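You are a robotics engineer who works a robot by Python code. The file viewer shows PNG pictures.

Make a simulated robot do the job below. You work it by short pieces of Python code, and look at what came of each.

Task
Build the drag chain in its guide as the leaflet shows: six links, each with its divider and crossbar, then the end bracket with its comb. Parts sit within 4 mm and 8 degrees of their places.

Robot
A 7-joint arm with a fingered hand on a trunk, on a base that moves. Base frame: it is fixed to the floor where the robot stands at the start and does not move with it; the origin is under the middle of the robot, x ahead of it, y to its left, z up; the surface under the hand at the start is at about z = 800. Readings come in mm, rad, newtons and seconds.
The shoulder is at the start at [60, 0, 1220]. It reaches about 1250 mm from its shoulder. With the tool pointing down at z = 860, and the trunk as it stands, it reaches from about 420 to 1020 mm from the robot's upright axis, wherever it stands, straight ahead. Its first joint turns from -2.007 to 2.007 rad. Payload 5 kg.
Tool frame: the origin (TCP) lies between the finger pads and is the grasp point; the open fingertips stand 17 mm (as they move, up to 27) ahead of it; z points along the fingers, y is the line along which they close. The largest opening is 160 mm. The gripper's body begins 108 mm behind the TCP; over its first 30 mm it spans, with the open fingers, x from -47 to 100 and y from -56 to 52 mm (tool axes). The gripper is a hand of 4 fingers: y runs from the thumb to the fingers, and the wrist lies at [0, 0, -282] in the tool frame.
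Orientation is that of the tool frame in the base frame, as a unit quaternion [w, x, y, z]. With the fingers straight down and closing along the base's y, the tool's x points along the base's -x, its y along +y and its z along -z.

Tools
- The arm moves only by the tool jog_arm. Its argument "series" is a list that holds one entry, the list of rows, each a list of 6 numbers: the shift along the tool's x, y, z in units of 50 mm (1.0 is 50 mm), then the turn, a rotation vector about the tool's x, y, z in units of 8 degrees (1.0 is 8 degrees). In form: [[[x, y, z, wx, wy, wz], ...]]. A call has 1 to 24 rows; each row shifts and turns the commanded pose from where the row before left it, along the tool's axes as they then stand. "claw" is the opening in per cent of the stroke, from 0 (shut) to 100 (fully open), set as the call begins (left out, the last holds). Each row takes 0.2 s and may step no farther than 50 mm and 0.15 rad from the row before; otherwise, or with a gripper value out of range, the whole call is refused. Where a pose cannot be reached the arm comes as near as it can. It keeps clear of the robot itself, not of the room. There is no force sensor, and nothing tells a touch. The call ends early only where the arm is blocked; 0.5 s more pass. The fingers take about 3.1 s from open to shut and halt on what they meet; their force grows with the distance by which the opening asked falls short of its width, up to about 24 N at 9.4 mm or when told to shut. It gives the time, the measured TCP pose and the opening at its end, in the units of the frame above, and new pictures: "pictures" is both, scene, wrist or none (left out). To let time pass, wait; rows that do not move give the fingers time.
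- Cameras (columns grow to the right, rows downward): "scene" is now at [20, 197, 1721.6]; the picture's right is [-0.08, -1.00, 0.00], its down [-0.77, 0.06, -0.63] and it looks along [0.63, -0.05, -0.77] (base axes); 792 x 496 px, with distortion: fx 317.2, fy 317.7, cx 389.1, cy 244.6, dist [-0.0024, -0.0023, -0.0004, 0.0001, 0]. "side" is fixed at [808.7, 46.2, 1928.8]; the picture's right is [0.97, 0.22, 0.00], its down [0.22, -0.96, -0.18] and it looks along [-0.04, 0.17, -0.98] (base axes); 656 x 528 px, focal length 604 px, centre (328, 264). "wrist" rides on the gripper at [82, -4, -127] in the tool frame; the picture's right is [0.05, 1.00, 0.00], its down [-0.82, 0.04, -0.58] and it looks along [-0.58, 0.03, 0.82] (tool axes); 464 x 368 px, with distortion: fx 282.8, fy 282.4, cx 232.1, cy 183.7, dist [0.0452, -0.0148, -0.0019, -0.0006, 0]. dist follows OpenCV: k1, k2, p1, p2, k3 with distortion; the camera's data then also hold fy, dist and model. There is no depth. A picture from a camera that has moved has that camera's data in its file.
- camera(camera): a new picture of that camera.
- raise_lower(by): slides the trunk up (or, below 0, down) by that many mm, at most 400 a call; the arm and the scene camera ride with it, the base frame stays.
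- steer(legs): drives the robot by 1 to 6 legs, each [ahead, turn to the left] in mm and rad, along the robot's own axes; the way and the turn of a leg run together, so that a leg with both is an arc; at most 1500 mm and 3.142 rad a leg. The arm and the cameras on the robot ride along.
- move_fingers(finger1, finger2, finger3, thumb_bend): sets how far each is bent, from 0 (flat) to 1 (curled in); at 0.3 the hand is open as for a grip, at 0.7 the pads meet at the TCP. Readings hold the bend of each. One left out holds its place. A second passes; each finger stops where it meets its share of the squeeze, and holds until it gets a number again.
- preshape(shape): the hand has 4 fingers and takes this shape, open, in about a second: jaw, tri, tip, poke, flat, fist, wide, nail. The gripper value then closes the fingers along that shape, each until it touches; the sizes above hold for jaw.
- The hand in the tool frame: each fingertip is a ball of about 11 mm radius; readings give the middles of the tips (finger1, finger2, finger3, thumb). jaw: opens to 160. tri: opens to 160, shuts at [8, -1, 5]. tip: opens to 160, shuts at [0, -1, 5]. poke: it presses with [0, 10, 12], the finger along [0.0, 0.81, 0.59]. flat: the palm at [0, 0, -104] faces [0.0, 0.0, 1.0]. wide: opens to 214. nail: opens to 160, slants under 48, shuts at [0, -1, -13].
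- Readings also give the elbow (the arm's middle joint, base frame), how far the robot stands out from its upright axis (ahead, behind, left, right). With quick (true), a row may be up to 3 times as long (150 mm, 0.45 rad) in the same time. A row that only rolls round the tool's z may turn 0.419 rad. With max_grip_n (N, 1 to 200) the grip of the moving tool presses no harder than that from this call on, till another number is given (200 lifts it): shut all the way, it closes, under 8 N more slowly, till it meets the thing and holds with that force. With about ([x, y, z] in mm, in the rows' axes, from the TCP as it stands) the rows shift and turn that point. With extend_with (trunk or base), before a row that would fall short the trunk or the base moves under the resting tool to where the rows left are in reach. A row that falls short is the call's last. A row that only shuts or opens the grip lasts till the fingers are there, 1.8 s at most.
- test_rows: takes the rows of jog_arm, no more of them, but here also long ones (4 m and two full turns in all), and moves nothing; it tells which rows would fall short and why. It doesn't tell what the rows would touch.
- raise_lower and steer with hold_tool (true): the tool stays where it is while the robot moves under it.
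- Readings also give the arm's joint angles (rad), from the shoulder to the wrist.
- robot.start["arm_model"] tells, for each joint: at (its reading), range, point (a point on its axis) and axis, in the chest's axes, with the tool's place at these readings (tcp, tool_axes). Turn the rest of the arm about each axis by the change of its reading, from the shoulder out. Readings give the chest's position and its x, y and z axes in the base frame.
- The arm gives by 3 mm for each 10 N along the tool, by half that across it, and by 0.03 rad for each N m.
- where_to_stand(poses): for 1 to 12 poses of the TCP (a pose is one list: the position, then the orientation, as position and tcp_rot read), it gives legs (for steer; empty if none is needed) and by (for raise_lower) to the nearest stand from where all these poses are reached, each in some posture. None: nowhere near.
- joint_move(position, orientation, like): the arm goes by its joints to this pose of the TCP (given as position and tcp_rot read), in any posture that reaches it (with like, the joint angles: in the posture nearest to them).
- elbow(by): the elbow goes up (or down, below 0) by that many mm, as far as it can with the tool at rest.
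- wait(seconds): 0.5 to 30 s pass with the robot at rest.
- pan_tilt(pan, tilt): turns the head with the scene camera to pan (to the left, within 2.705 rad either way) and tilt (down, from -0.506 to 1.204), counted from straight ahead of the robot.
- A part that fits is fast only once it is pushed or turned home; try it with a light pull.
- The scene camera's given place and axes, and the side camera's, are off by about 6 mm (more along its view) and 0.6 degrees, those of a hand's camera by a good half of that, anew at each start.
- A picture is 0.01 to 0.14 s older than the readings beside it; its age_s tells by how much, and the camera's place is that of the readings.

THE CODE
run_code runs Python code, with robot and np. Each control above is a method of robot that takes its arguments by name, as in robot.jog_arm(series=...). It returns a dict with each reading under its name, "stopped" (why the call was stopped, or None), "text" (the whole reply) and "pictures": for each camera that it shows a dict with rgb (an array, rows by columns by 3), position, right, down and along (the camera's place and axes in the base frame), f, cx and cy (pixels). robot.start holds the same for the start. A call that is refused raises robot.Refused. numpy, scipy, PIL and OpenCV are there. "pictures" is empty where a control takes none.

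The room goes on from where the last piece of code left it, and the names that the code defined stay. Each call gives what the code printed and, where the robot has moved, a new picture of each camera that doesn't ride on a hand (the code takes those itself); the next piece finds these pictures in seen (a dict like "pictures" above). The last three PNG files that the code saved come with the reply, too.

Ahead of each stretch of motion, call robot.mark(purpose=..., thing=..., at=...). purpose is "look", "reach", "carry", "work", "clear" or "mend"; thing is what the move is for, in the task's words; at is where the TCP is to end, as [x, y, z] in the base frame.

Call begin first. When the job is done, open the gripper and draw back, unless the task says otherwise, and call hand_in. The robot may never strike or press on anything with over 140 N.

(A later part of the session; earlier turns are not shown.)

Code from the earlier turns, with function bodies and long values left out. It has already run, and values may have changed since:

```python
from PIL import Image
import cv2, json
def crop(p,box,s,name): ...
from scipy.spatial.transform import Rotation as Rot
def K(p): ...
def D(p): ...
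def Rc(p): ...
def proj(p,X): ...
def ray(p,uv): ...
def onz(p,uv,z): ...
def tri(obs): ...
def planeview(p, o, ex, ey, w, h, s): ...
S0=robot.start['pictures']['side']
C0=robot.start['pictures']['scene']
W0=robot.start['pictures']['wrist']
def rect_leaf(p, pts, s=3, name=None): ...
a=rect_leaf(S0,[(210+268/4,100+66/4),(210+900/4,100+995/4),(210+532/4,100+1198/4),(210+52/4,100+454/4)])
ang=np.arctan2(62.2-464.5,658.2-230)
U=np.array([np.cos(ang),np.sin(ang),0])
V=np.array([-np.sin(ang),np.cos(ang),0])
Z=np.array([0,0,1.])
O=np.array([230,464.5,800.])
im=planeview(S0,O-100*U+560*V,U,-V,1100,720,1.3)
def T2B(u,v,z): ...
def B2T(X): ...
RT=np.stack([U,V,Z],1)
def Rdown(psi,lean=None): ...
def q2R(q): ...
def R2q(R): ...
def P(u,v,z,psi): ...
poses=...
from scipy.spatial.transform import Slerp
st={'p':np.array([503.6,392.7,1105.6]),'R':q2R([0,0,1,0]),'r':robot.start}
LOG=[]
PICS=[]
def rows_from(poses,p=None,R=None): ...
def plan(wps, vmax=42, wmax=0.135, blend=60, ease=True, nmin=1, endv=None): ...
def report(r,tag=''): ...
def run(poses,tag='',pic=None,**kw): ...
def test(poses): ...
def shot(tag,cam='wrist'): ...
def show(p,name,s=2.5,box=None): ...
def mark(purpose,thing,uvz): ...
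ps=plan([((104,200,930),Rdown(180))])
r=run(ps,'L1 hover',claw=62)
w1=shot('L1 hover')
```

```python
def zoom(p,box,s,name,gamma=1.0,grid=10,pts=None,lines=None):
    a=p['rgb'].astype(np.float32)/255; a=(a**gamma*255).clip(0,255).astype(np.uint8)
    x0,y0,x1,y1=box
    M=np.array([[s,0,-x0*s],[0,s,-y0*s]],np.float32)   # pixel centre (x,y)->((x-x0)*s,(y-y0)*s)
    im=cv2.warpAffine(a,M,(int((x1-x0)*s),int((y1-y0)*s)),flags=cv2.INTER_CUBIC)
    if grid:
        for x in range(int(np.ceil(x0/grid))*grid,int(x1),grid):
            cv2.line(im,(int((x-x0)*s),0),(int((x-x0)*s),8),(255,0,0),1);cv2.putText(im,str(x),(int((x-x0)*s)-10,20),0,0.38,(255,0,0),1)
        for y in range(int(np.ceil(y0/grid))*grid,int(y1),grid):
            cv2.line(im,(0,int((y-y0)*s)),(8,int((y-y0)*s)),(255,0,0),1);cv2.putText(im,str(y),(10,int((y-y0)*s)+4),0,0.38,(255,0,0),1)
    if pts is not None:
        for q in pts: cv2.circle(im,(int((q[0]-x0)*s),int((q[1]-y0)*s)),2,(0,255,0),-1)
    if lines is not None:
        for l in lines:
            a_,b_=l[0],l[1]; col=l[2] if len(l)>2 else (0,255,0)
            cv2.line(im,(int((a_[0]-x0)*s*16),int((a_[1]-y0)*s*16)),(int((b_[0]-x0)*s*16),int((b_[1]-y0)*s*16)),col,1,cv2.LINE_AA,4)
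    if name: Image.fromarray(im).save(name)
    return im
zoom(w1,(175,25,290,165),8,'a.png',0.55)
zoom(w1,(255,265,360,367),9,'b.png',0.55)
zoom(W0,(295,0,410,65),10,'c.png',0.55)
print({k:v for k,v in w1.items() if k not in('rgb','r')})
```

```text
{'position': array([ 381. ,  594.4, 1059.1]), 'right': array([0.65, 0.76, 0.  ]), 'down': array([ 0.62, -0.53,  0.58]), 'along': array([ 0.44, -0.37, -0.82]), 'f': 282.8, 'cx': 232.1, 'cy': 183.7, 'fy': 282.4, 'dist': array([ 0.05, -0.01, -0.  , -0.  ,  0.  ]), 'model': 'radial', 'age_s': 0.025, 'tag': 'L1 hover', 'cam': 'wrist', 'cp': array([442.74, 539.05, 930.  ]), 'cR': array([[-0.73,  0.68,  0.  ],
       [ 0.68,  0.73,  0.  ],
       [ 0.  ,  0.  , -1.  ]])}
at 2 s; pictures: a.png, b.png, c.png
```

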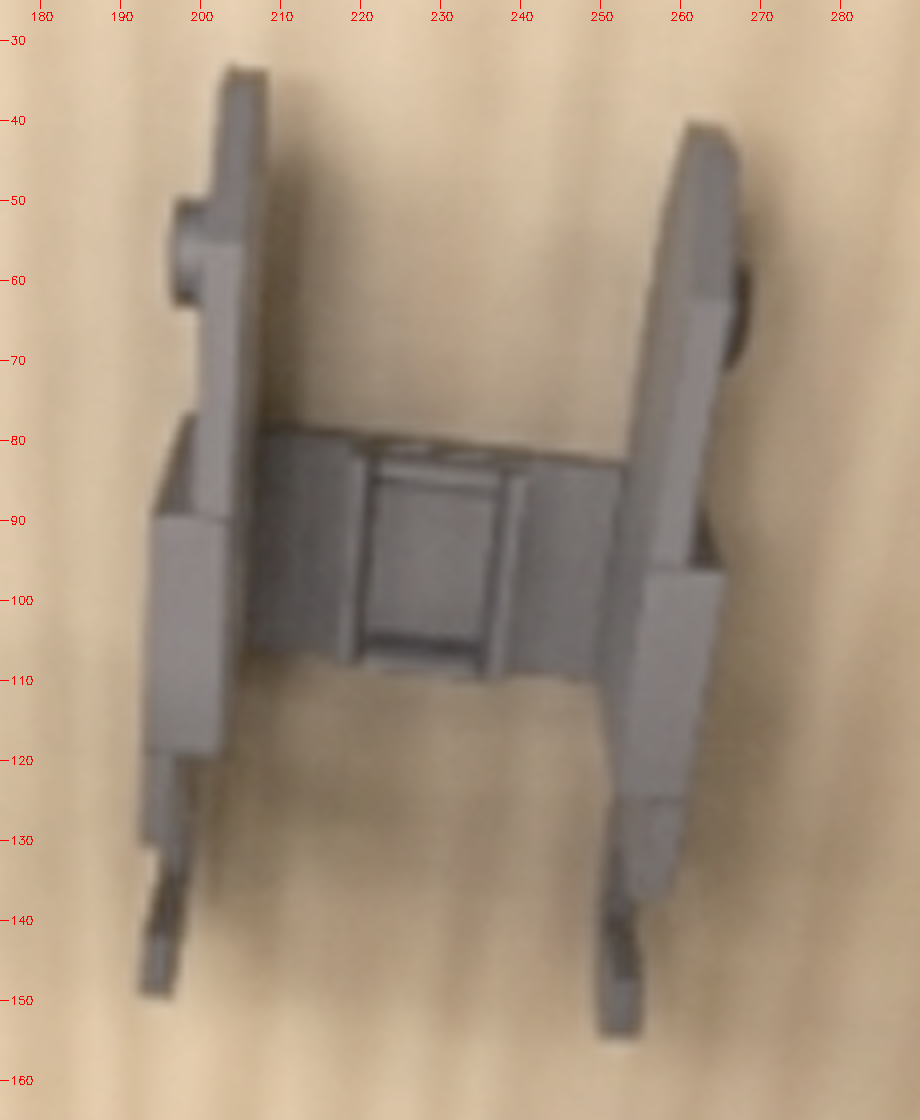

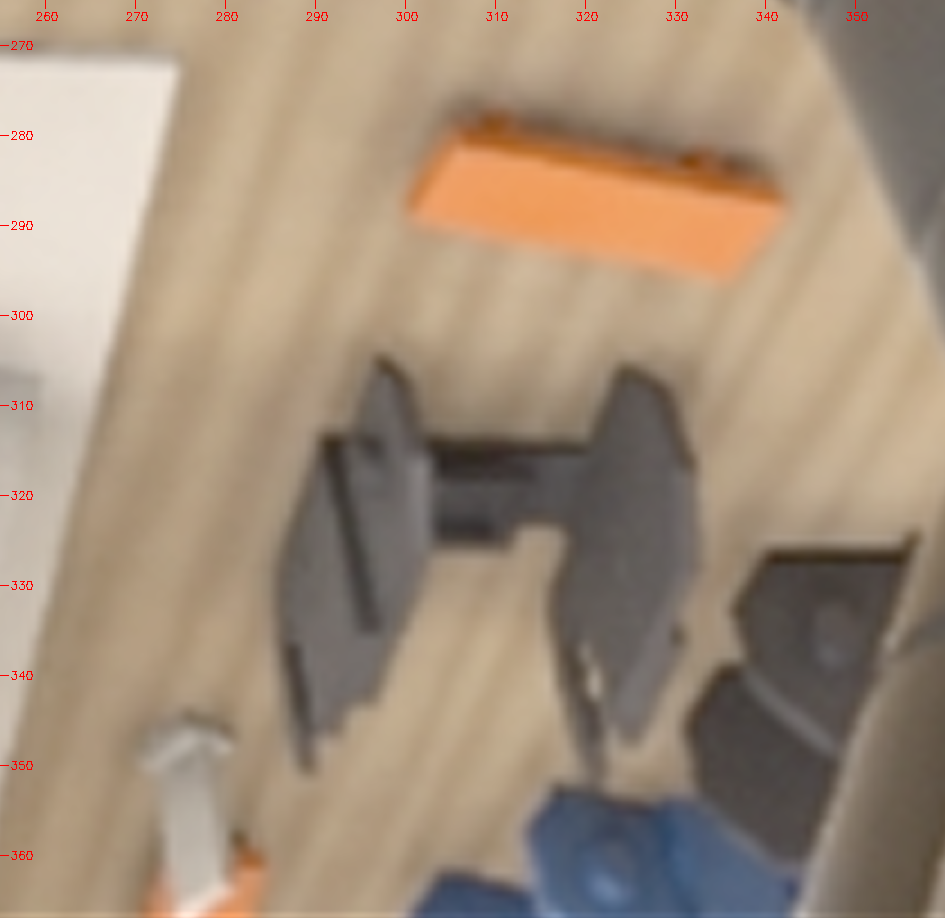

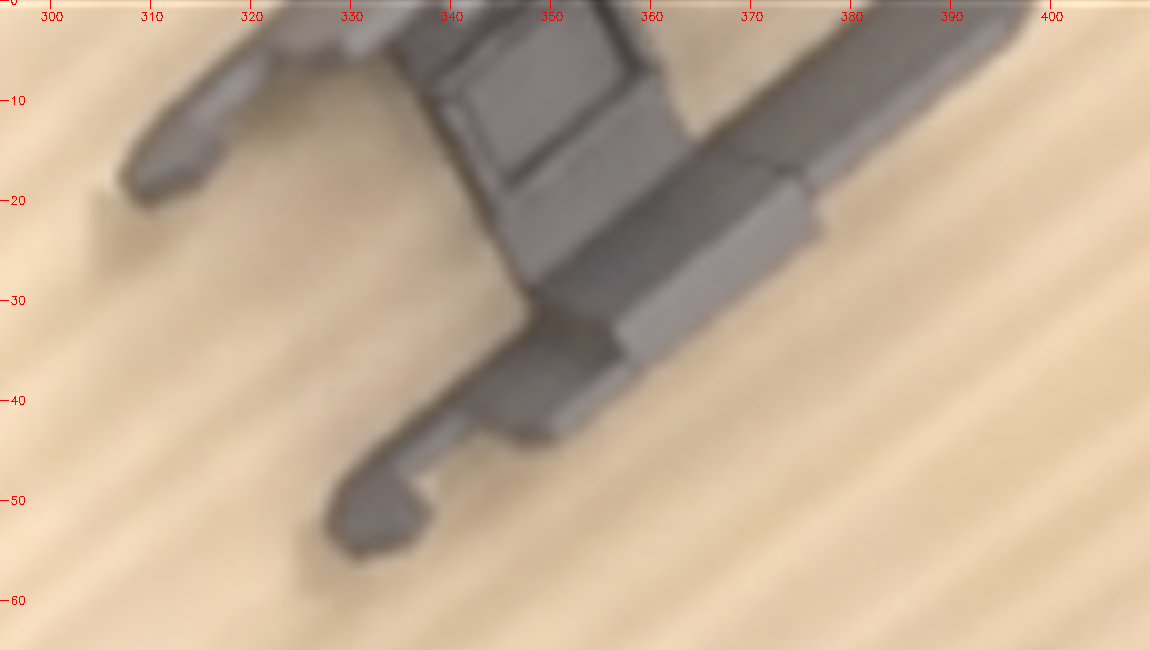

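```python
for n,a,b in [('in-near',(256,95.5),(374.5,17.5)),('out-near',(265.5,96.3),(377.5,23)),('in-far',(252.5,124.5),(356,32)),('out-far',(260.5,125),(359,37)),
              ('floor far right',(249.5,110),(348.5,29.5)),('floor near right',(253,83),(365,14.5)),('pocket far r',(235.5,107.5),(346,19)),('pocket near r',(237.5,85.5),(359,7.5)),('hook tip r',(252.5,154.5),(331.5,55.5)),('hook tip l',(194.5,149.5),(310,20.5))]:
    X,e=tri([(w1,a),(W0,b)]); print(n,B2T(X),np.round(e,2))
def tipsB(p):
    r=p['r']; return np.array(r['position'])+np.array(r['fingertips'])@q2R(r['tcp_rot']).T
def sphere_lines(p,C,rad,n=48):
    d=C-p['position'];L=np.linalg.norm(d);d/=L;a=np.cross(d,[0.3,0.5,0.8]);a/=np.linalg.norm(a);b=np.cross(d,a)
    rr=rad*np.sqrt(1-(rad/L)**2);c=C-d*rad*rad/L
    t=np.linspace(0,2*np.pi,n+1);q=proj(p,c+rr*(np.cos(t)[:,None]*a+np.sin(t)[:,None]*b)); return [(q[i],q[i+1]) for i in range(n)]
ls=sum([sphere_lines(w1,c,11) for c in tipsB(w1)],[])
zoom(w1,(40,70,440,270),3.5,'a.png',0.6,20,lines=ls)
ls=sum([sphere_lines(W0,c,11) for c in tipsB(W0)],[])
zoom(W0,(0,70,464,270),3,'b.png',0.6,20,lines=ls)
for p in (W0,w1):
    R=q2R(p['r']['tcp_rot']); print(R.T@(p['position']-p['r']['position']),(Rc(p)@R).round(4).tolist())
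```

```text
in-near [ 94.22 221.82 831.54] [0.05 0.09]
out-near [ 94.42 229.53 831.92] [0.03 0.04]
in-far [118.21 220.48 832.63] [0.94 0.75]
out-far [118.28 227.56 833.15] [0.57 0.46]
floor far right [117.67 220.63 802.21] [0.53 0.36]
floor near right [ 93.53 221.51 799.94] [0.16 0.07]
pocket far r [114.57 207.01 805.4 ] [0.21 0.12]
pocket near r [ 95.74 208.02 802.63] [0.55 0.38]
hook tip r [152.95 225.04 823.29] [0.11 0.04]
hook tip l [150.27 170.89 823.95] [0.99 0.79]
[  81.69   -5.86 -127.9 ] [[0.0544, 0.9986, -0.001], [-0.8158, 0.0439, -0.5765], [-0.5757, 0.0322, 0.817]]
[  82.01   -3.36 -128.4 ] [[0.0528, 0.9986, -0.0017], [-0.8158, 0.0422, -0.5768], [-0.576, 0.0318, 0.8168]]
at 2 s; pictures: a.png, b.png
```

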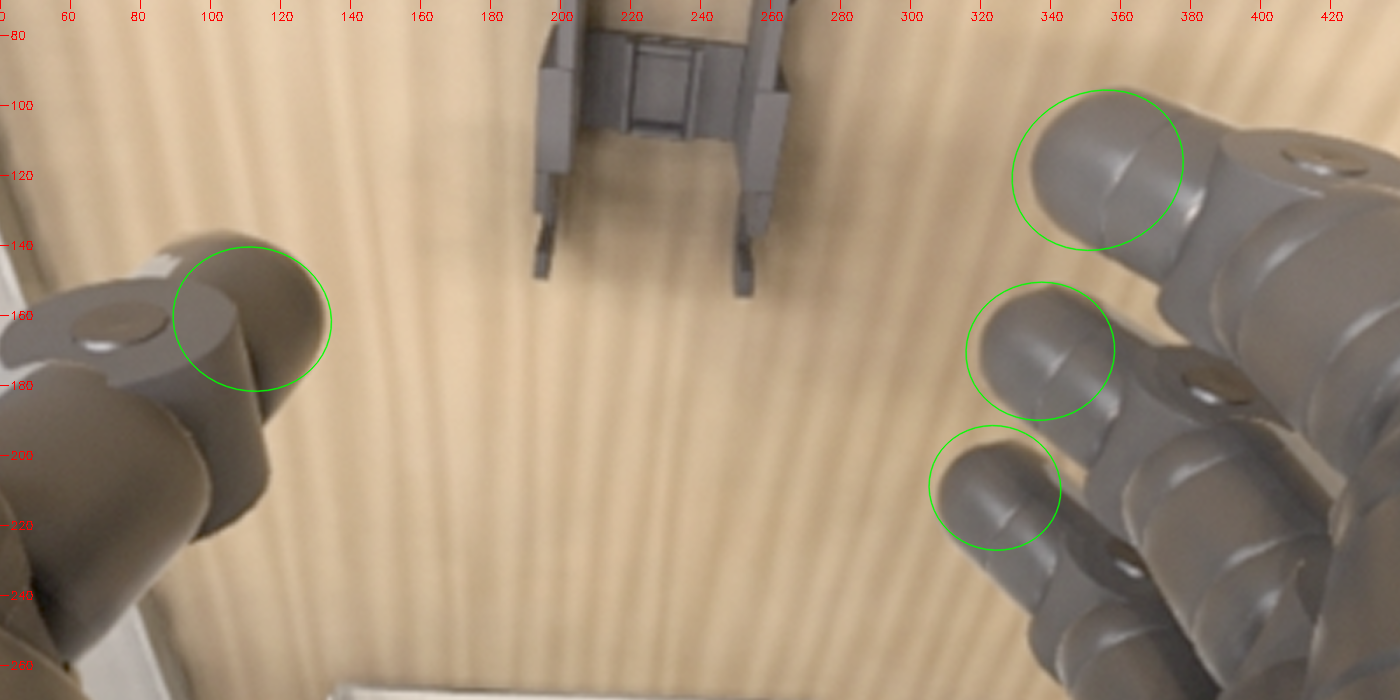

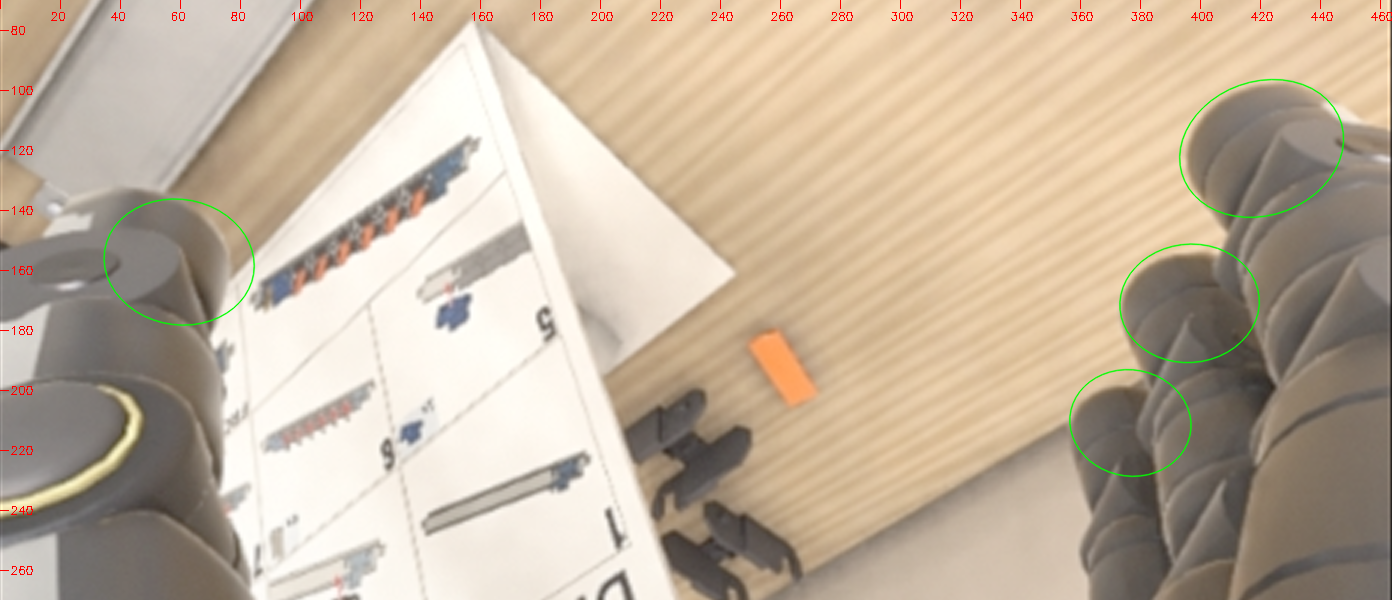

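```python
zoom(w1,(0,0,130,367),3.3,'a.png',0.7,20)
zoom(W0,(0,0,170,160),6,'b.png',0.8,10)
i1=zoom(C0,(270,355,335,425),9,None,0.8,10); i2=zoom(S0,(75,88,145,158),9,None,0.9,10)
i3=zoom(C0,(375,255,440,325),9,None,0.8,10); i4=zoom(S0,(205,295,275,365),9,None,0.9,10)
Image.fromarray(np.vstack([np.hstack([i1,i2]),np.hstack([i3,i4])])).save('c.png')
```

```text
at 2 s; pictures: a.png, b.png, c.png
```

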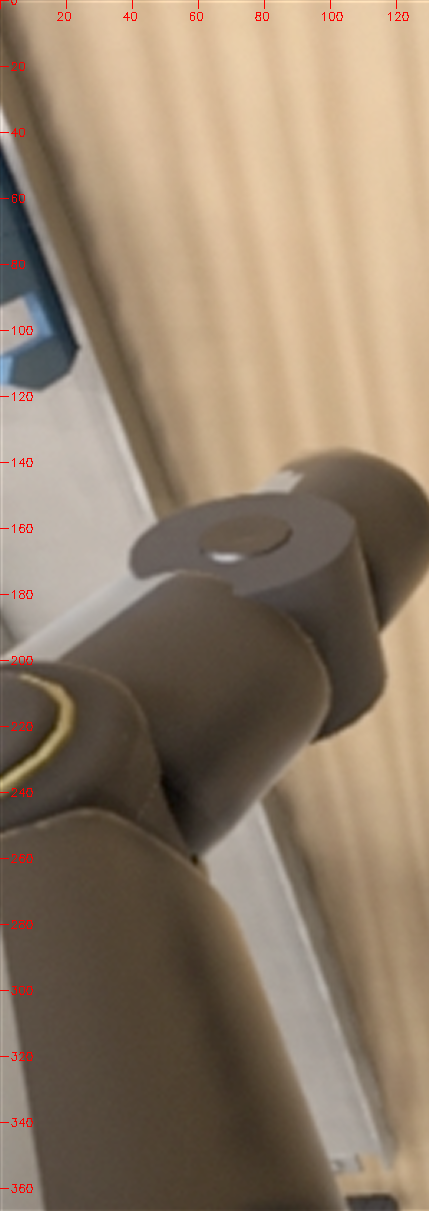

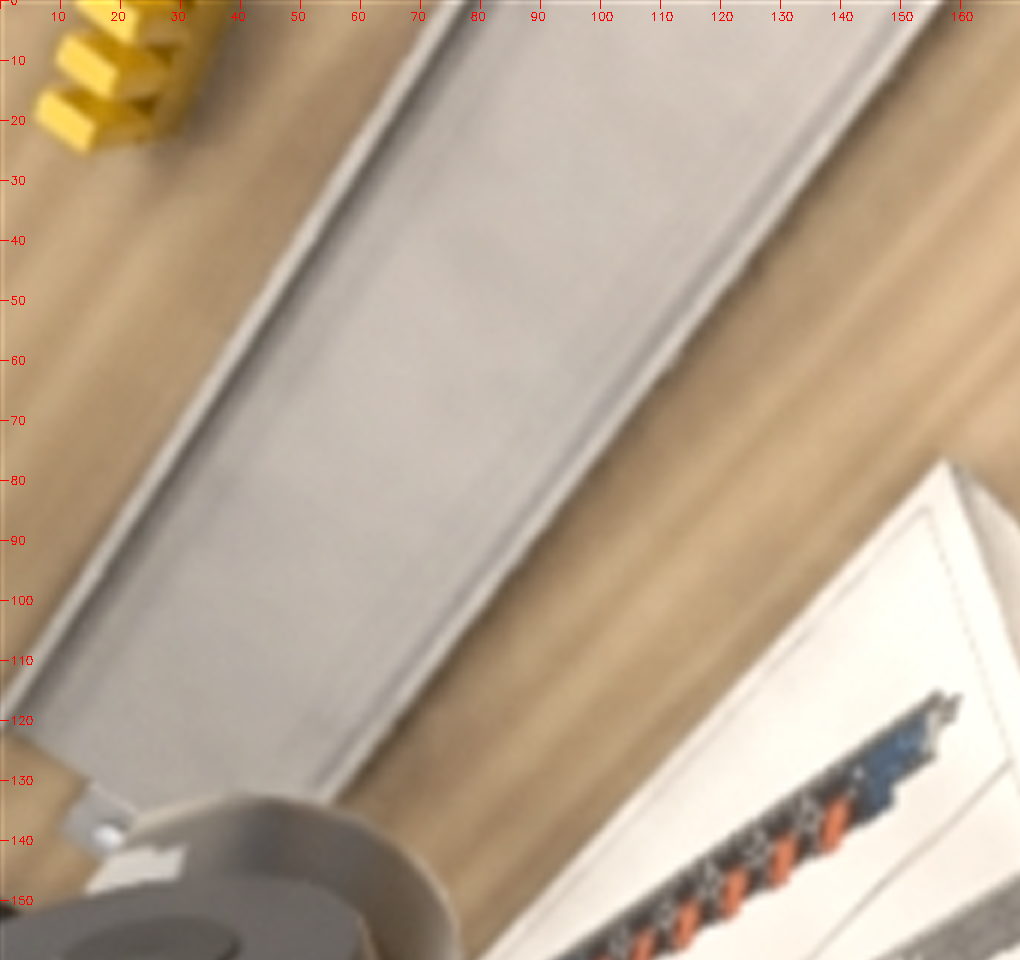

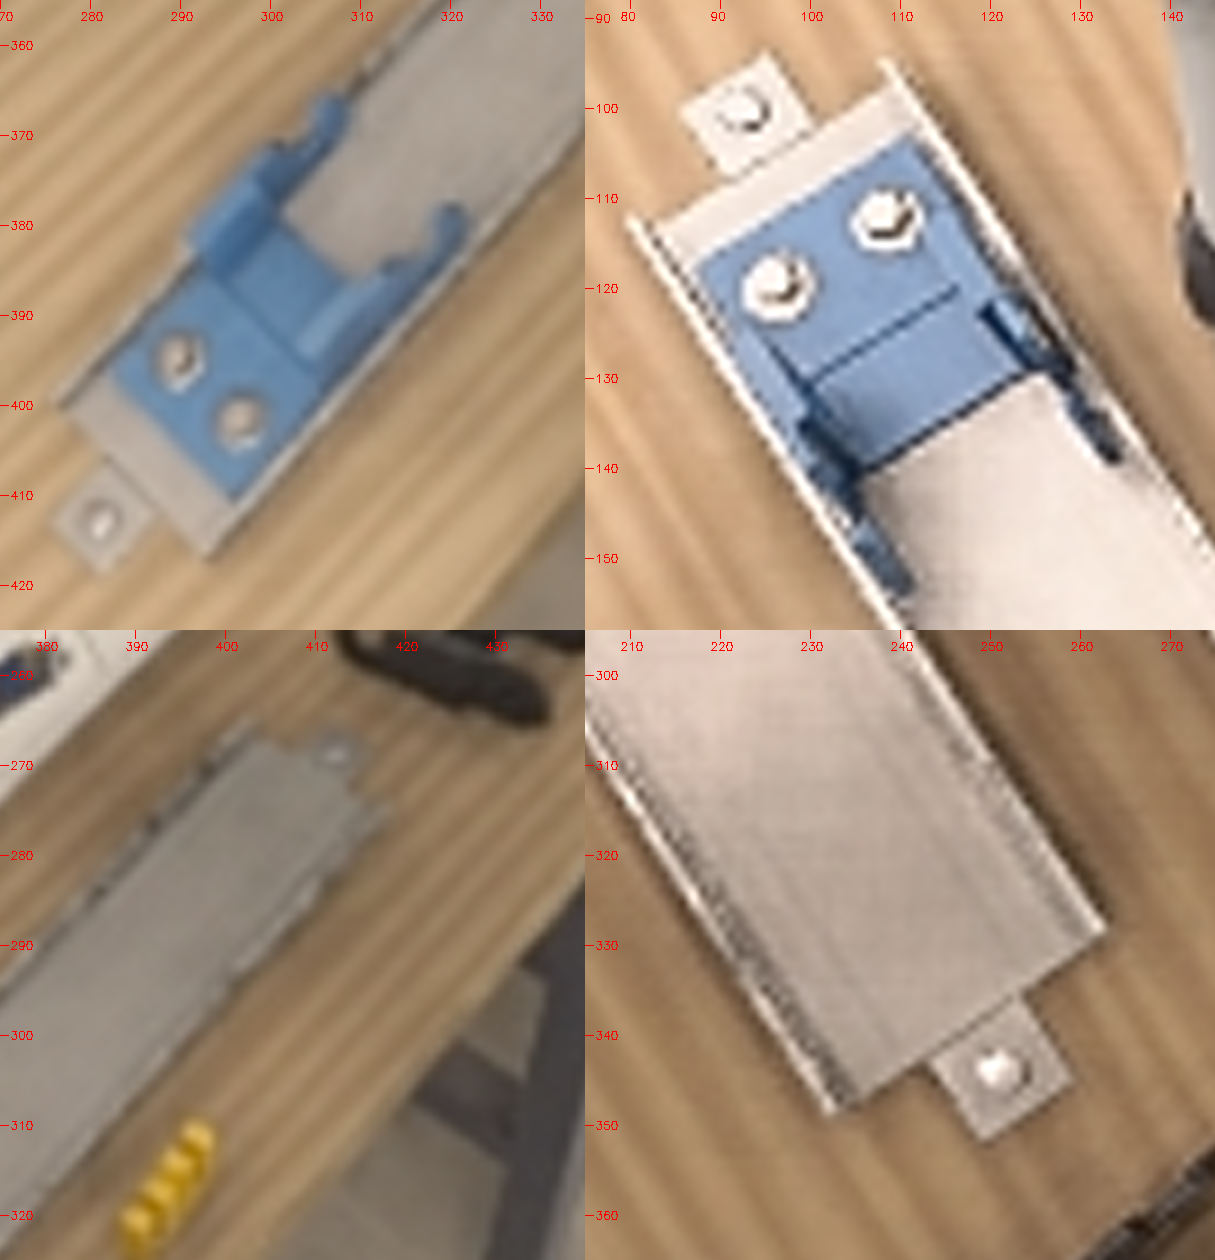

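```python
from scipy.optimize import least_squares
from scipy.ndimage import map_coordinates, gaussian_filter
def onv(p,uv,v):
    d=ray(p,uv)@RT; c=B2T(p['position']); t=(v-c[1])/d[:,1]; return c+d*t[:,None]
b=B2T(onz(w1,[(36,120),(103,310)],799)); print(b, onv(w1,[(29,120),(99,310)],b[:,1].mean()))
print(B2T(onz(W0,[(76,0),(2,116),(158,0),(56,133)],809)))
# camera mount model
CAM0=dict(t=np.array([82.,-4,-127.5]),R=np.array([[0.0536,0.9986,-0.0013],[-0.8158,0.043,-0.5766],[-0.5758,0.032,0.8169]]))
u_,s_,vt_=np.linalg.svd(CAM0['R']);CAM0['R']=u_@vt_
def camtool(x,base=W0):
    c={k:base[k] for k in('f','fy','cx','cy','dist')}; R=CAM0['R']@Rot.from_rotvec(np.radians(x[3:6])).as_matrix().T
    c['position']=CAM0['t']+x[:3]; c['right'],c['down'],c['along']=R; return c
def edge_search(img,q,n,rng=5,sign=0,step=0.25):
    t=np.arange(-rng,rng+1e-6,step); X=q[:,None,:]+t[None,:,None]*n[:,None,:]
    prof=np.stack([map_coordinates(img[...,k],[X[...,1],X[...,0]],order=1,mode='nearest') for k in range(img.shape[2])],-1)
    g=np.gradient(prof,step,axis=1); gm=np.linalg.norm(g,axis=-1) if sign==0 else sign*g.mean(-1)
    from scipy.ndimage import gaussian_filter1d
    gm=gaussian_filter1d(gm,0.5/step,axis=1)
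    i=np.argmax(gm*(1-0.25*(t/rng)**2),1); ar=np.arange(len(q))
    for _ in range(3):
        i=np.clip(i,1,len(t)-2); i=i+np.argmax(np.stack([gm[ar,i-1],gm[ar,i],gm[ar,i+1]],1),1)-1
    ok=(i>0)&(i<len(t)-1); i=np.clip(i,1,len(t)-2)
    a,b,c=gm[ar,i-1],gm[ar,i],gm[ar,i+1]; off=np.clip(0.5*(a-c)/np.minimum(a-2*b+c,-1e-9),-1,1)
    return t[i]+off*step,b*ok
def tip_points(p,tips,arcs,x=np.zeros(6),rad=(11,11,11,12.5),rng=7):
    c=camtool(x);img=p['rgb'].astype(float);out=[]
    for k,(a0,a1) in arcs.items():
        ls=sphere_lines(c,np.array(tips[k],float),rad[k],120); q=np.array([l[0] for l in ls]); cen=q.mean(0); n=(q-cen)/np.linalg.norm(q-cen,axis=1)[:,None]
        an=np.degrees(np.arctan2(-n[:,1],n[:,0])); m=((an-a0)%360)<=(a1-a0)
        off,s=edge_search(img,q[m],n[m],rng,+1); e=q[m]+off[:,None]*n[m]; out.append((k,e[s>6]))
    return out
TIPOBS=[]
for p,gap,arcs in [(w1,99.8,{0:(100,230),1:(100,230),2:(100,230),3:(-40,85)}),(W0,160.1,{0:(100,200),1:(100,200),2:(110,190),3:(0,70)})]:
    yf=gap/2+10.5;yt=-gap/2-12.5
    tips=[[30,yf,6],[0,yf,6],[-30,yf,6],[0,yt,4]]
    TIPOBS.append((p,tips,tip_points(p,tips,arcs)))
def tipres(x):
    c=camtool(x);res=[]
    for p,tips,obs in TIPOBS:
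        for k,e in obs:
            if len(e)==0: continue
            d=ray(c,e);v=np.array(tips[k])-c['position'];dist=np.linalg.norm(np.cross(d,v),axis=1)
            res.append((dist-(x[6] if k<3 else x[7]))/0.3/np.sqrt(len(e)/6))
    res.append(x[:3]/3);res.append(x[3:6]/0.35);return np.concatenate(res)
f=least_squares(tipres,np.r_[np.zeros(6),11,12.5],loss='soft_l1');print(f.x,np.sqrt(np.mean(f.fun**2)),np.sqrt(np.diag(np.linalg.inv(f.jac.T@f.jac))))
XC=f.x.copy()
for (p,tips,obs),nm in zip(TIPOBS,['a.png','b.png']):
    c=camtool(XC);ls=sum([sphere_lines(c,np.array(t,float),XC[6] if k<3 else XC[7]) for k,t in enumerate(tips)],[])
    zoom(p,(0,70,464,270),3,nm,0.6,20,lines=ls,pts=np.vstack([e for k,e in obs]))
```

```text
[[139.57  18.05 799.  ]
 [464.31  12.76 799.  ]] [[137.51  15.41 804.34]
 [443.76  15.41 811.13]]
[[346.66 -42.2  809.  ]
 [566.75 -44.5  809.  ]
 [272.96  26.6  809.  ]
 [534.67  24.39 809.  ]]
[-2.33  2.32  3.45  0.21  0.01 -0.14  9.96 12.32] 1.1219302357840972 [0.62 0.72 0.62 0.19 0.25 0.15 0.26 0.43]
at 2 s; pictures: a.png, b.png
```

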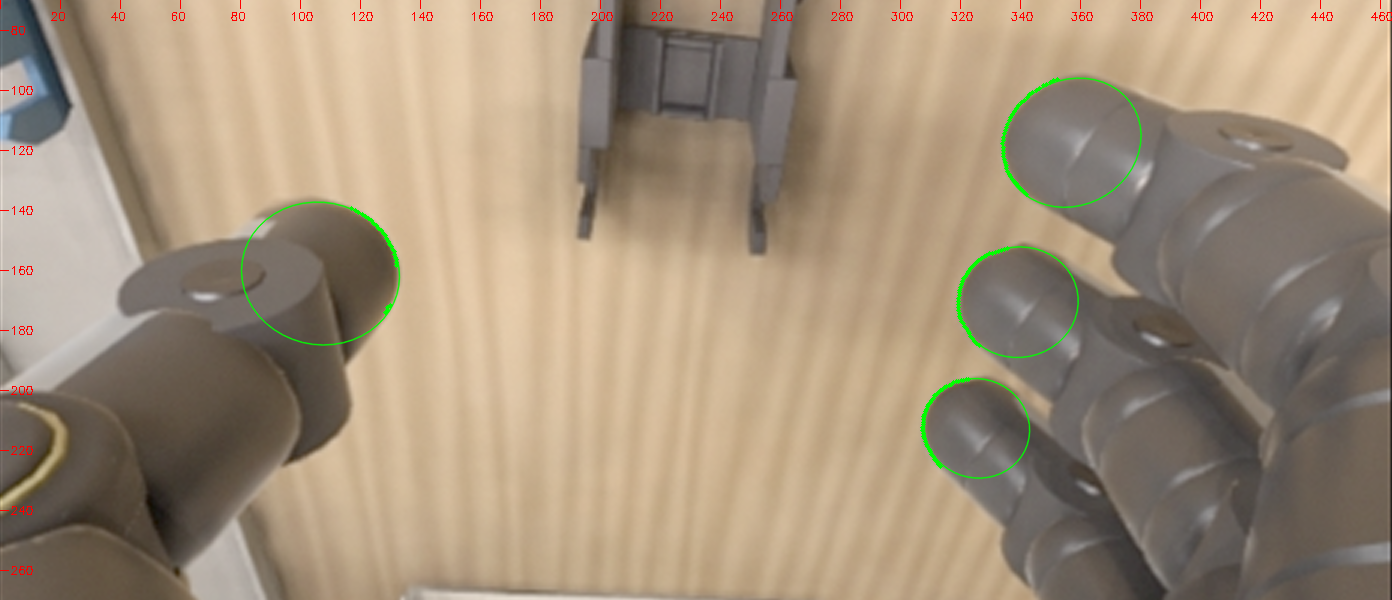

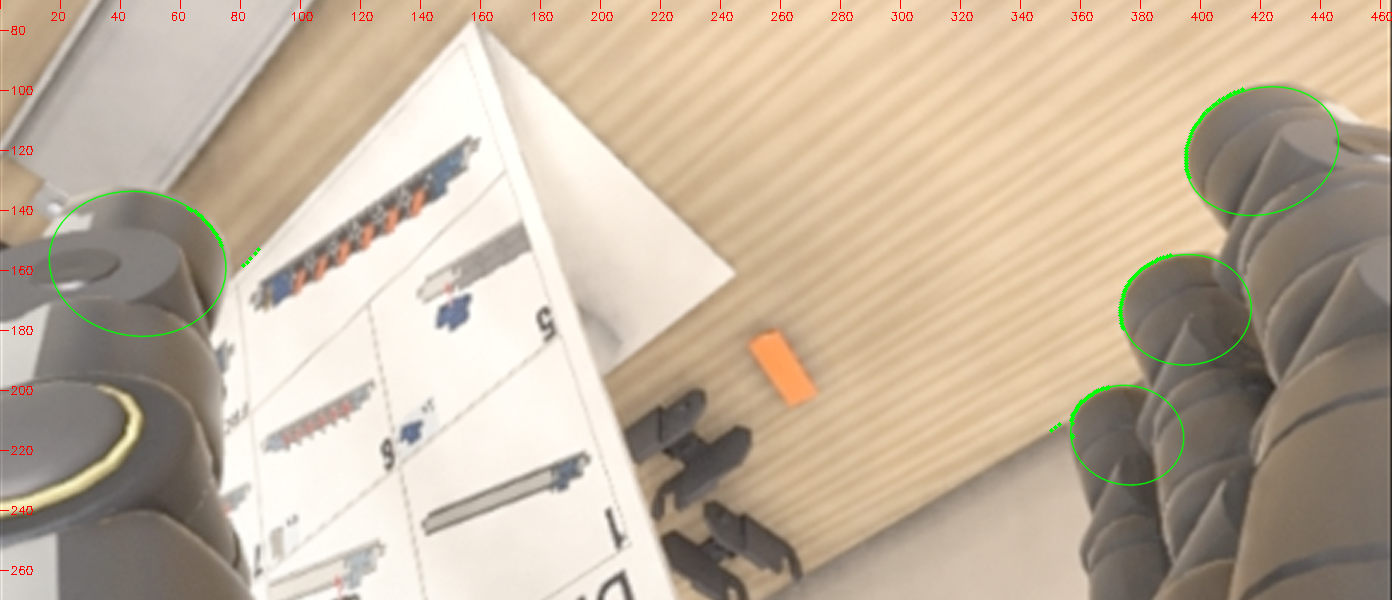

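```python
def toolpose(p):
    # best guess of TCP pose for a picture: mean of reading, and of the pose implied by the camera data
    R1=q2R(p['r']['tcp_rot']); R2=Rc(p).T@CAM0['R']; R=Rot.from_matrix(np.array([R1,R2])).mean().as_matrix()
    t2=p['position']-R@CAM0['t']; return (np.array(p['r']['position'])+t2)/2,R
def camT(p,pose=None,x=None):
    # corrected wrist camera, in the table frame
    t,R=toolpose(p) if pose is None else pose; c=camtool(XC if x is None else x)
    o=dict(c); o['rgb']=p['rgb']; o['position']=B2T(t+R@c['position']); M=Rc(c)@R.T@RT; o['right'],o['down'],o['along']=M; return o
a,b=camT(w1),camT(W0)
for n,q,r_ in [('in-near',(256,95.5),(374.5,17.5)),('out-near',(265.5,96.3),(377.5,23)),('in-far',(252.5,124.5),(356,32)),('out-far',(260.5,125),(359,37)),('floor far right',(249.5,110),(348.5,29.5)),('floor near right',(253,83),(365,14.5))]:
    print(n,*tri([(a,q),(b,r_)]))
c=onz(a,[(194,89),(265.5,96.3),(260.5,125),(193,118.5)],831);print(c,c.mean(0))
tp=onz(a,[(205.7,33.5),(263.5,40.5),(194.5,149.5),(252.5,154.5)],820);print(tp)
d=tp[2:].mean(0)-tp[:2].mean(0);print(np.degrees(np.arctan2(d[1],d[0])))
g=c.mean(0); yaw=np.degrees(np.arctan2(d[1],d[0]))
mark('reach','link 1',(g[0],g[1],828))
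r=robot.preshape(shape='tip');report(r,'tip');print(r['fingertips'],r['bend'])
r=run(plan([((g[0],g[1]+1,866),Rdown(180+yaw))],nmin=6),'L1 near',claw=53)
print(r['fingertips'],r['bend'])
w2=shot('L1 near'); show(w2,'a.png')
```

```text
in-near [ 95.2  222.83 831.48] [0.027185611860923206, 0.019850379804137407]
out-near [ 95.38 230.42 831.84] [0.12205040876400522, 0.08731663545114692]
in-far [118.87 221.63 832.33] [0.839231883889269, 0.620308425638242]
out-far [118.92 228.61 832.84] [0.44302382808934093, 0.3215718781108467]
floor far right [118.41 221.68 802.24] [0.6271422092595187, 0.4823883935675526]
floor near right [ 94.58 222.43 800.2 ] [0.23691217749878446, 0.18063042044503014]
[[ 92.87 174.   831.  ]
 [ 95.6  230.45 831.  ]
 [119.89 229.19 831.  ]
 [117.11 172.47 831.  ]] [106.37 201.53 831.  ]
[[ 55.84 182.5  820.  ]
 [ 58.16 225.36 820.  ]
 [152.19 171.59 820.  ]
 [154.68 226.36 820.  ]]
-2.9422723329111067
[tip] t=3.0 at [103.06 201.52 930.6 ] err [-0.94  1.52  0.6 ] ang [ 0.15 -0.06 -0.07] gap 159.1 stopped None
[[29.7, 119.5, -9.8], [0.6, 90.4, 5.7], [-30.4, 119.1, -10.5], [-0.3, -91.0, 3.7]] [0.07, 0.3, 0.07, 0.31]
[L1 near] t=4.8 at [105.41 204.28 866.1 ] err [-0.95  1.75  0.1 ] ang [0.   0.   0.26] gap 89.3 stopped None
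[[30.6, 124.3, -13.9], [0.3, 51.2, 6.0], [-30.3, 123.7, -13.8], [0.4, -60.7, 3.7]] [0.02, 0.5, 0.02, 0.46]
at 5 s; pictures: scene, side, a.png
```

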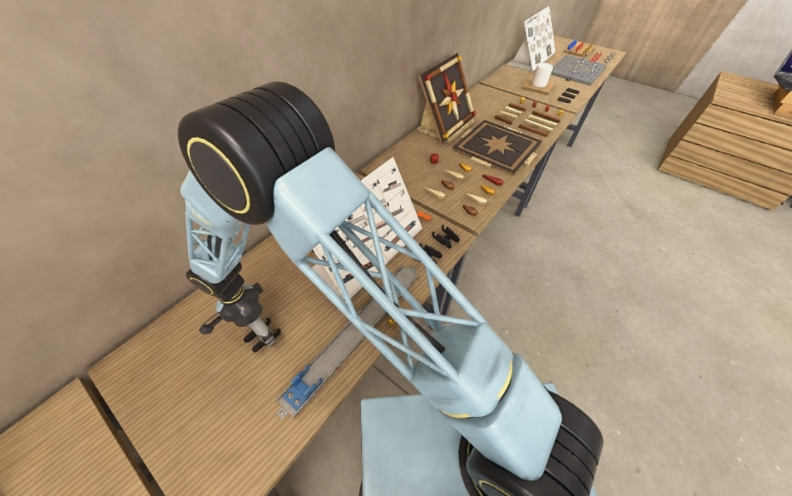

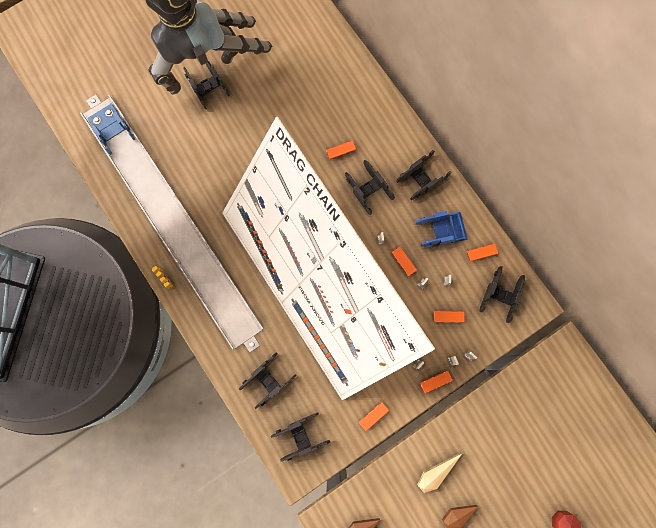

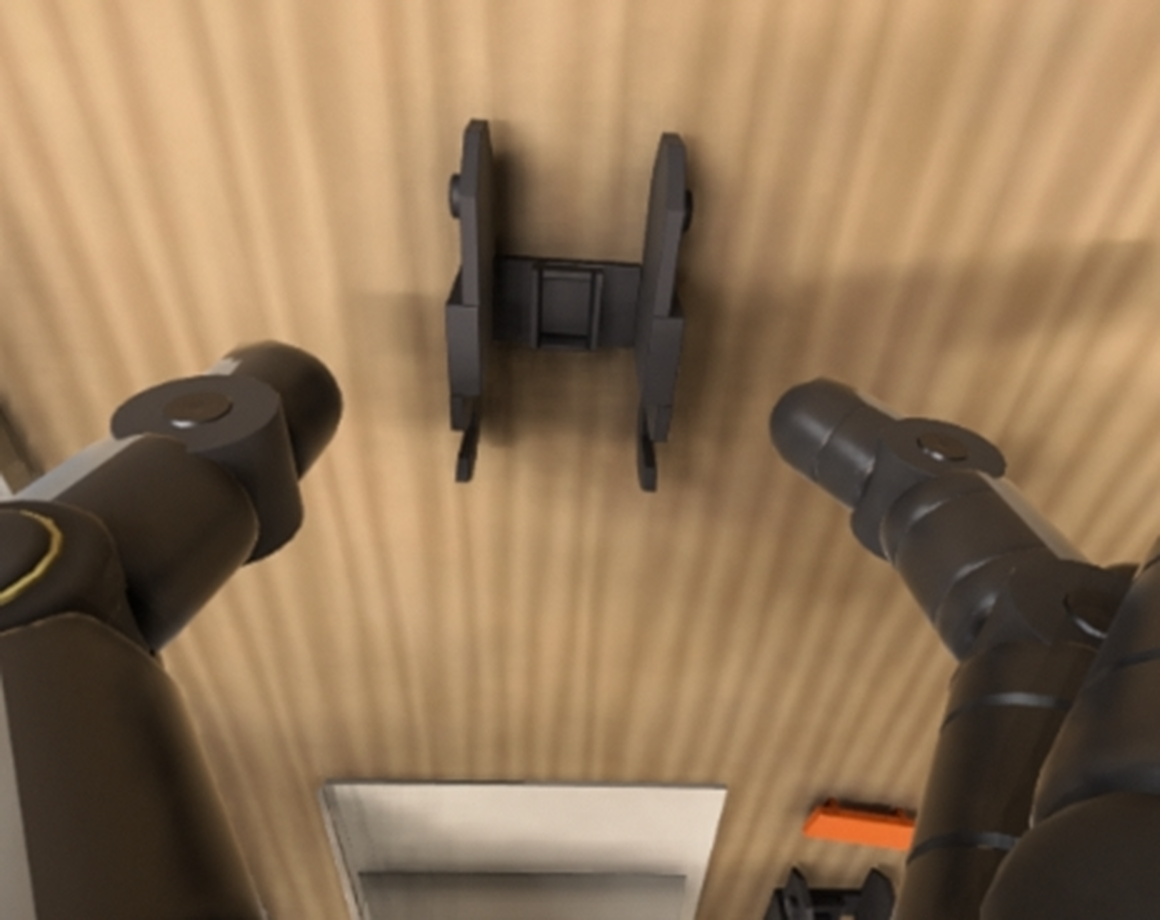

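```python
zoom(w2,(165,38,290,205),7.5,'a.png',0.5)
a=camT(w1);b=camT(w2);c=camT(W0)
def ony(p,uv,o,n):
    d=ray(p,uv); t=((np.array(o)-p['position'])@n)/(d@n); return p['position']+d*t[:,None]
# side profile of the v+ plates, rectified from the start picture
yw=np.radians(-2.94);ex=np.array([np.cos(yw),np.sin(yw),0]);ey=np.array([-np.sin(yw),np.cos(yw),0]);g0=np.array([106.37,201.53,798])
im=planeview(c,g0+25*ey-60*ex+45*Z,ex,-Z,120,55,9); im=((im/255.)**0.55*255).astype(np.uint8)
for x in range(-60,61,10): cv2.line(im,((x+60)*9,0),((x+60)*9,495),(0,255,0) if x==0 else (120,200,120),1); cv2.putText(im,str(x),((x+60)*9,12),0,0.4,(255,0,0),1)
for z in range(0,41,10): cv2.line(im,(0,(45-z)*9),(1080,(45-z)*9),(120,200,120),1)
Image.fromarray(im).save('b.png')
```

```text
at 5 s; pictures: a.png, b.png
```

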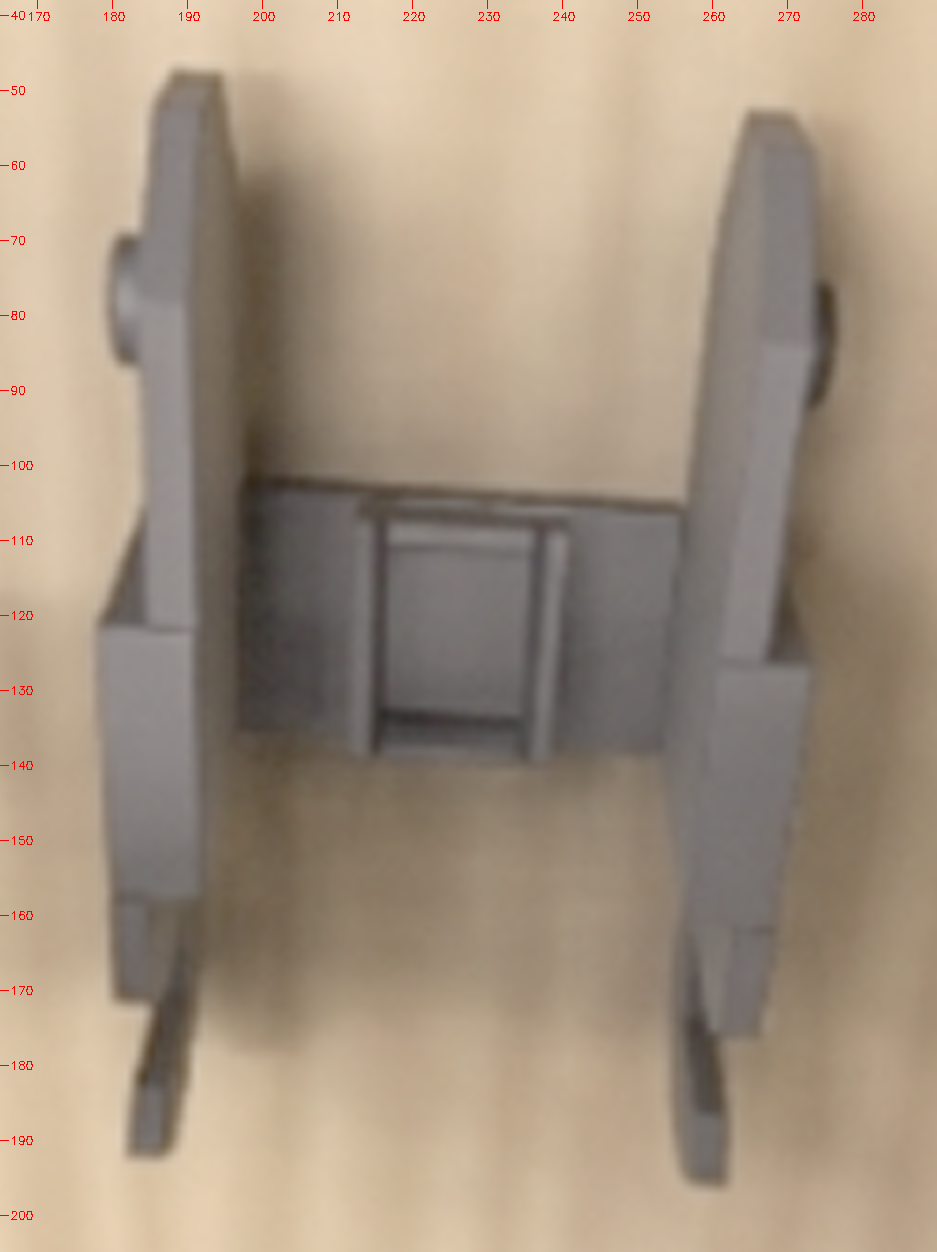

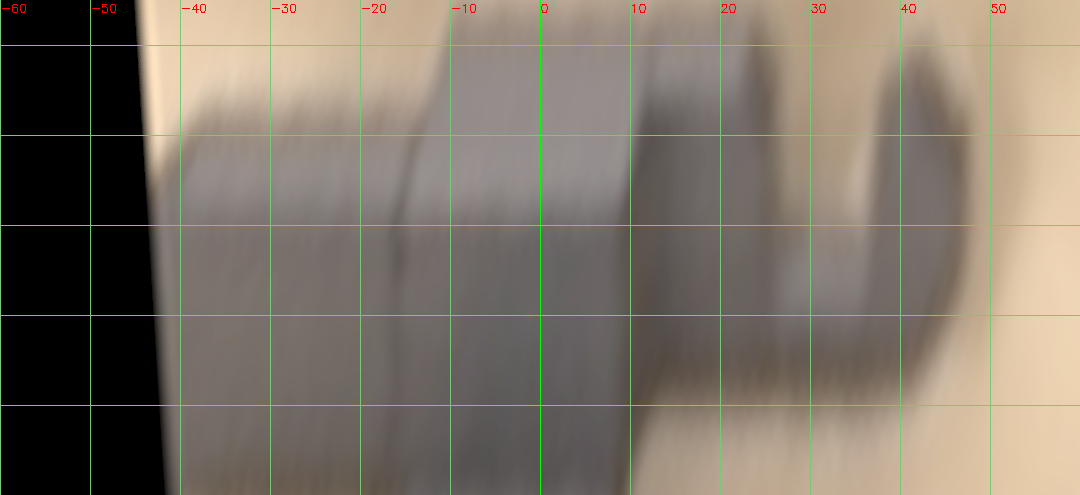

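```python
class Mesh:
    def __init__(s): s.E=[];s.F=[];s.W=[]
    def prism(s,poly,a,b,axis='y',w=1.0,smooth=False):
        # poly in (x,z) extruded along y, or in (y,z) along x, or (x,y) along z
        def mk(q,t): return {'y':(q[0],t,q[1]),'x':(t,q[0],q[1]),'z':(q[0],q[1],t)}[axis]
        A=[np.array(mk(q,a),float) for q in poly];B=[np.array(mk(q,b),float) for q in poly];n=len(poly)
        for i in range(n):
            j=(i+1)%n; s.E+= [(A[i],A[j]),(B[i],B[j])]; s.W+=[w,w]
            if not smooth: s.E.append((A[i],B[i])); s.W.append(w)
            s.F+=[(A[i],A[j],B[j]),(A[i],B[j],B[i])]
        for i in range(1,n-1): s.F+=[(A[0],A[i],A[i+1]),(B[0],B[i],B[i+1])]   # convex only
        return s
    def box(s,x0,x1,y0,y1,z0,z1,w=1.0): return s.prism([(x0,z0),(x1,z0),(x1,z1),(x0,z1)],y0,y1,'y',w)
    def done(s): s.E=np.array(s.E);s.F=np.array(s.F);s.W=np.array(s.W);return s
LP=dict(hb=12,H=33,yo=28.5,yi=20.5,yp=24.3,yh=24.7,fz=3,px=31,pz=16.5,pr=5,ypin=28,tx=47.5,cx=38,cz=10,hH=32.5,s0=26,s1=36,sz=11,sc=3,htx=47.5,hcx=42,hH2=30,hcz=22,rz=6,ry=7.2,ryo=9.3,rx=9.3,rxo=11.3)
def link_mesh(d,pins=True,hooks=True,floor=True):
    m=Mesh();g=type('o',(),d)
    for s in(1,-1):
        m.box(-g.hb,g.hb,s*g.yi,s*g.yo,0,g.H)
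        if pins:
            m.prism([(-g.hb,0),(-g.hb,g.H),(-g.cx,g.H),(-g.tx,g.H-g.cz),(-g.tx,g.cz),(-g.cx,0)],s*g.yi,s*g.yp)
            t=np.linspace(0,2*np.pi,13)[:-1]; m.prism(list(zip(-g.px+g.pr*np.cos(t),g.pz+g.pr*np.sin(t))),s*g.yp,s*g.ypin,smooth=True)
        if hooks:
            m.prism([(g.hb,0),(g.s0,0),(g.s0,g.hH-g.sc*1.5),(g.s0-g.sc,g.hH),(g.hb,g.hH)],s*g.yh,s*g.yo)
            m.box(g.s0,g.s1,s*g.yh,s*g.yo,0,g.sz,w=0.3)
            m.prism([(g.s1,0),(g.cx,0),(g.htx,g.cz),(g.htx,g.hcz),(g.hcx,g.hH2),(g.s1+g.sc*0.7,g.hH2),(g.s1,g.hH2-g.sc)],s*g.yh,s*g.yo)
        if floor:
            m.box(-g.rxo,g.rxo,s*g.ry,s*g.ryo,g.fz,g.rz,w=0.3); m.box(s*g.rx,s*g.rxo,-g.ry,g.ry,g.fz,g.rz,w=0.3)
    if floor: m.box(-g.hb,g.hb,-g.yi,g.yi,0,g.fz)
    return m.done()
def pose6(x): return np.array(x[:3],float),Rot.from_euler('ZYX',[x[3],x[4],x[5]],degrees=True).as_matrix()
def unpose(t,R): return np.r_[t,Rot.from_matrix(R).as_euler('ZYX',degrees=True)]
def hits(o,Pt,F,eps=0.35):
    d=Pt-o;L=np.linalg.norm(d,axis=1);d=d/L[:,None];e1=F[:,1]-F[:,0];e2=F[:,2]-F[:,0];s=o-F[:,0]
    n=np.cross(e1,e2);q=np.cross(s,e1);q2=np.cross(e2,s)
    det=-(d@n.T);det[np.abs(det)<1e-9]=1e-9
    u=(d@q2.T)/det;v=(d@q.T)/det;t=(e2*q).sum(1)[None]/det
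    return ((u>1e-4)&(v>1e-4)&(u+v<1+1e-6)&(t>0)&(t<L[:,None]-eps)).any(1)
def samples(m,cam,x,step=1.2,occ=None,mask=None):
    t,R=pose6(x);o=R.T@(cam['position']-t);idx=[];fr=[]
    for i,(a,b) in enumerate(m.E):
        n=max(1,int(np.linalg.norm(b-a)/step));idx+=[i]*n;fr+=list((np.arange(n)+0.5)/n)
    idx=np.array(idx);fr=np.array(fr);Pt=m.E[idx,0]*(1-fr[:,None])+m.E[idx,1]*fr[:,None]
    Fo=m.F if occ is None else np.vstack([m.F,(occ-t)@R])
    vis=~hits(o,Pt,Fo);Pw=Pt@R.T+t;q=proj(cam,Pw);h,w=cam['rgb'].shape[:2]
    cc=(Pw-cam['position'])@Rc(cam).T
    vis&=(q[:,0]>3)&(q[:,0]<w-4)&(q[:,1]>3)&(q[:,1]<h-4)&(cc[:,2]>10)&(np.hypot(cc[:,0],cc[:,1])<1.3*cc[:,2])
    if mask is not None:
        qi=np.clip(q.round().astype(int),0,[w-1,h-1]);vis&=~mask[qi[:,1],qi[:,0]]
    return idx[vis],fr[vis]
def sample_px(m,cam,x,idx,fr):
    t,R=pose6(x);Pt=m.E[idx,0]*(1-fr[:,None])+m.E[idx,1]*fr[:,None];return proj(cam,Pt@R.T+t)
def match(m,cam,x,rng,occ=None,mask=None,gmin=2.0,gam=0.7):
    idx,fr=samples(m,cam,x,occ=occ,mask=mask)
    if len(idx)==0: return idx,fr,np.zeros((0,2)),np.zeros((0,2)),np.zeros(0)
    q=sample_px(m,cam,x,idx,fr);q2=sample_px(m,cam,x,idx,fr+0.01)
    tg=q2-q;ln=np.linalg.norm(tg,axis=1);tg/=ln[:,None]+1e-12;n=np.c_[-tg[:,1],tg[:,0]]
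    fore=ln/(0.01*np.linalg.norm(m.E[idx,1]-m.E[idx,0],axis=1)+1e-9)
    img=cam.get('img')
    if img is None: img=cam['img']=(cam['rgb']/255.)**gam*255
    off,s=edge_search(img,q,n,rng)
    # drop samples with another model edge close by
    from scipy.spatial import cKDTree
    w=m.W[idx]*np.clip(s/12,0,1)*(s>gmin)*np.clip(fore/np.median(fore),0,1)
    e=q+off[:,None]*n; tr=cKDTree(q);dd,jj=tr.query(e); 
    w*=~((dd<np.abs(off)-0.6))
    k=w>0;return idx[k],fr[k],e[k],n[k],w[k]
def overlay(cam,items,box,s,name,gamma=0.6,occ=None):
    ls=[]
    for m,x,col in items:
        idx,fr=samples(m,cam,x,step=0.8,occ=occ)
        if len(idx)==0: continue
        L=np.linalg.norm(m.E[idx,1]-m.E[idx,0],axis=1);df=0.25/np.maximum(L,0.5)
        a=sample_px(m,cam,x,idx,fr-df);b=sample_px(m,cam,x,idx,fr+df);ls+=[(p_,q_,col) for p_,q_ in zip(a,b)]
    return zoom(cam,box,s,name,gamma,20,lines=ls)
LM=link_mesh(LP);x0=np.array([106.4,201.6,798,-2.94,0,0])
cams=[camT(w1),camT(w2),camT(W0)]
overlay(cams[1],[(LM,x0,(0,255,0))],(165,38,290,205),6,'a.png')
overlay(cams[0],[(LM,x0,(0,255,0))],(175,25,290,165),7,'b.png')
overlay(cams[2],[(LM,x0,(0,255,0))],(295,0,410,65),9,'c.png');
```

```text
at 5 s; pictures: a.png, b.png, c.png
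```

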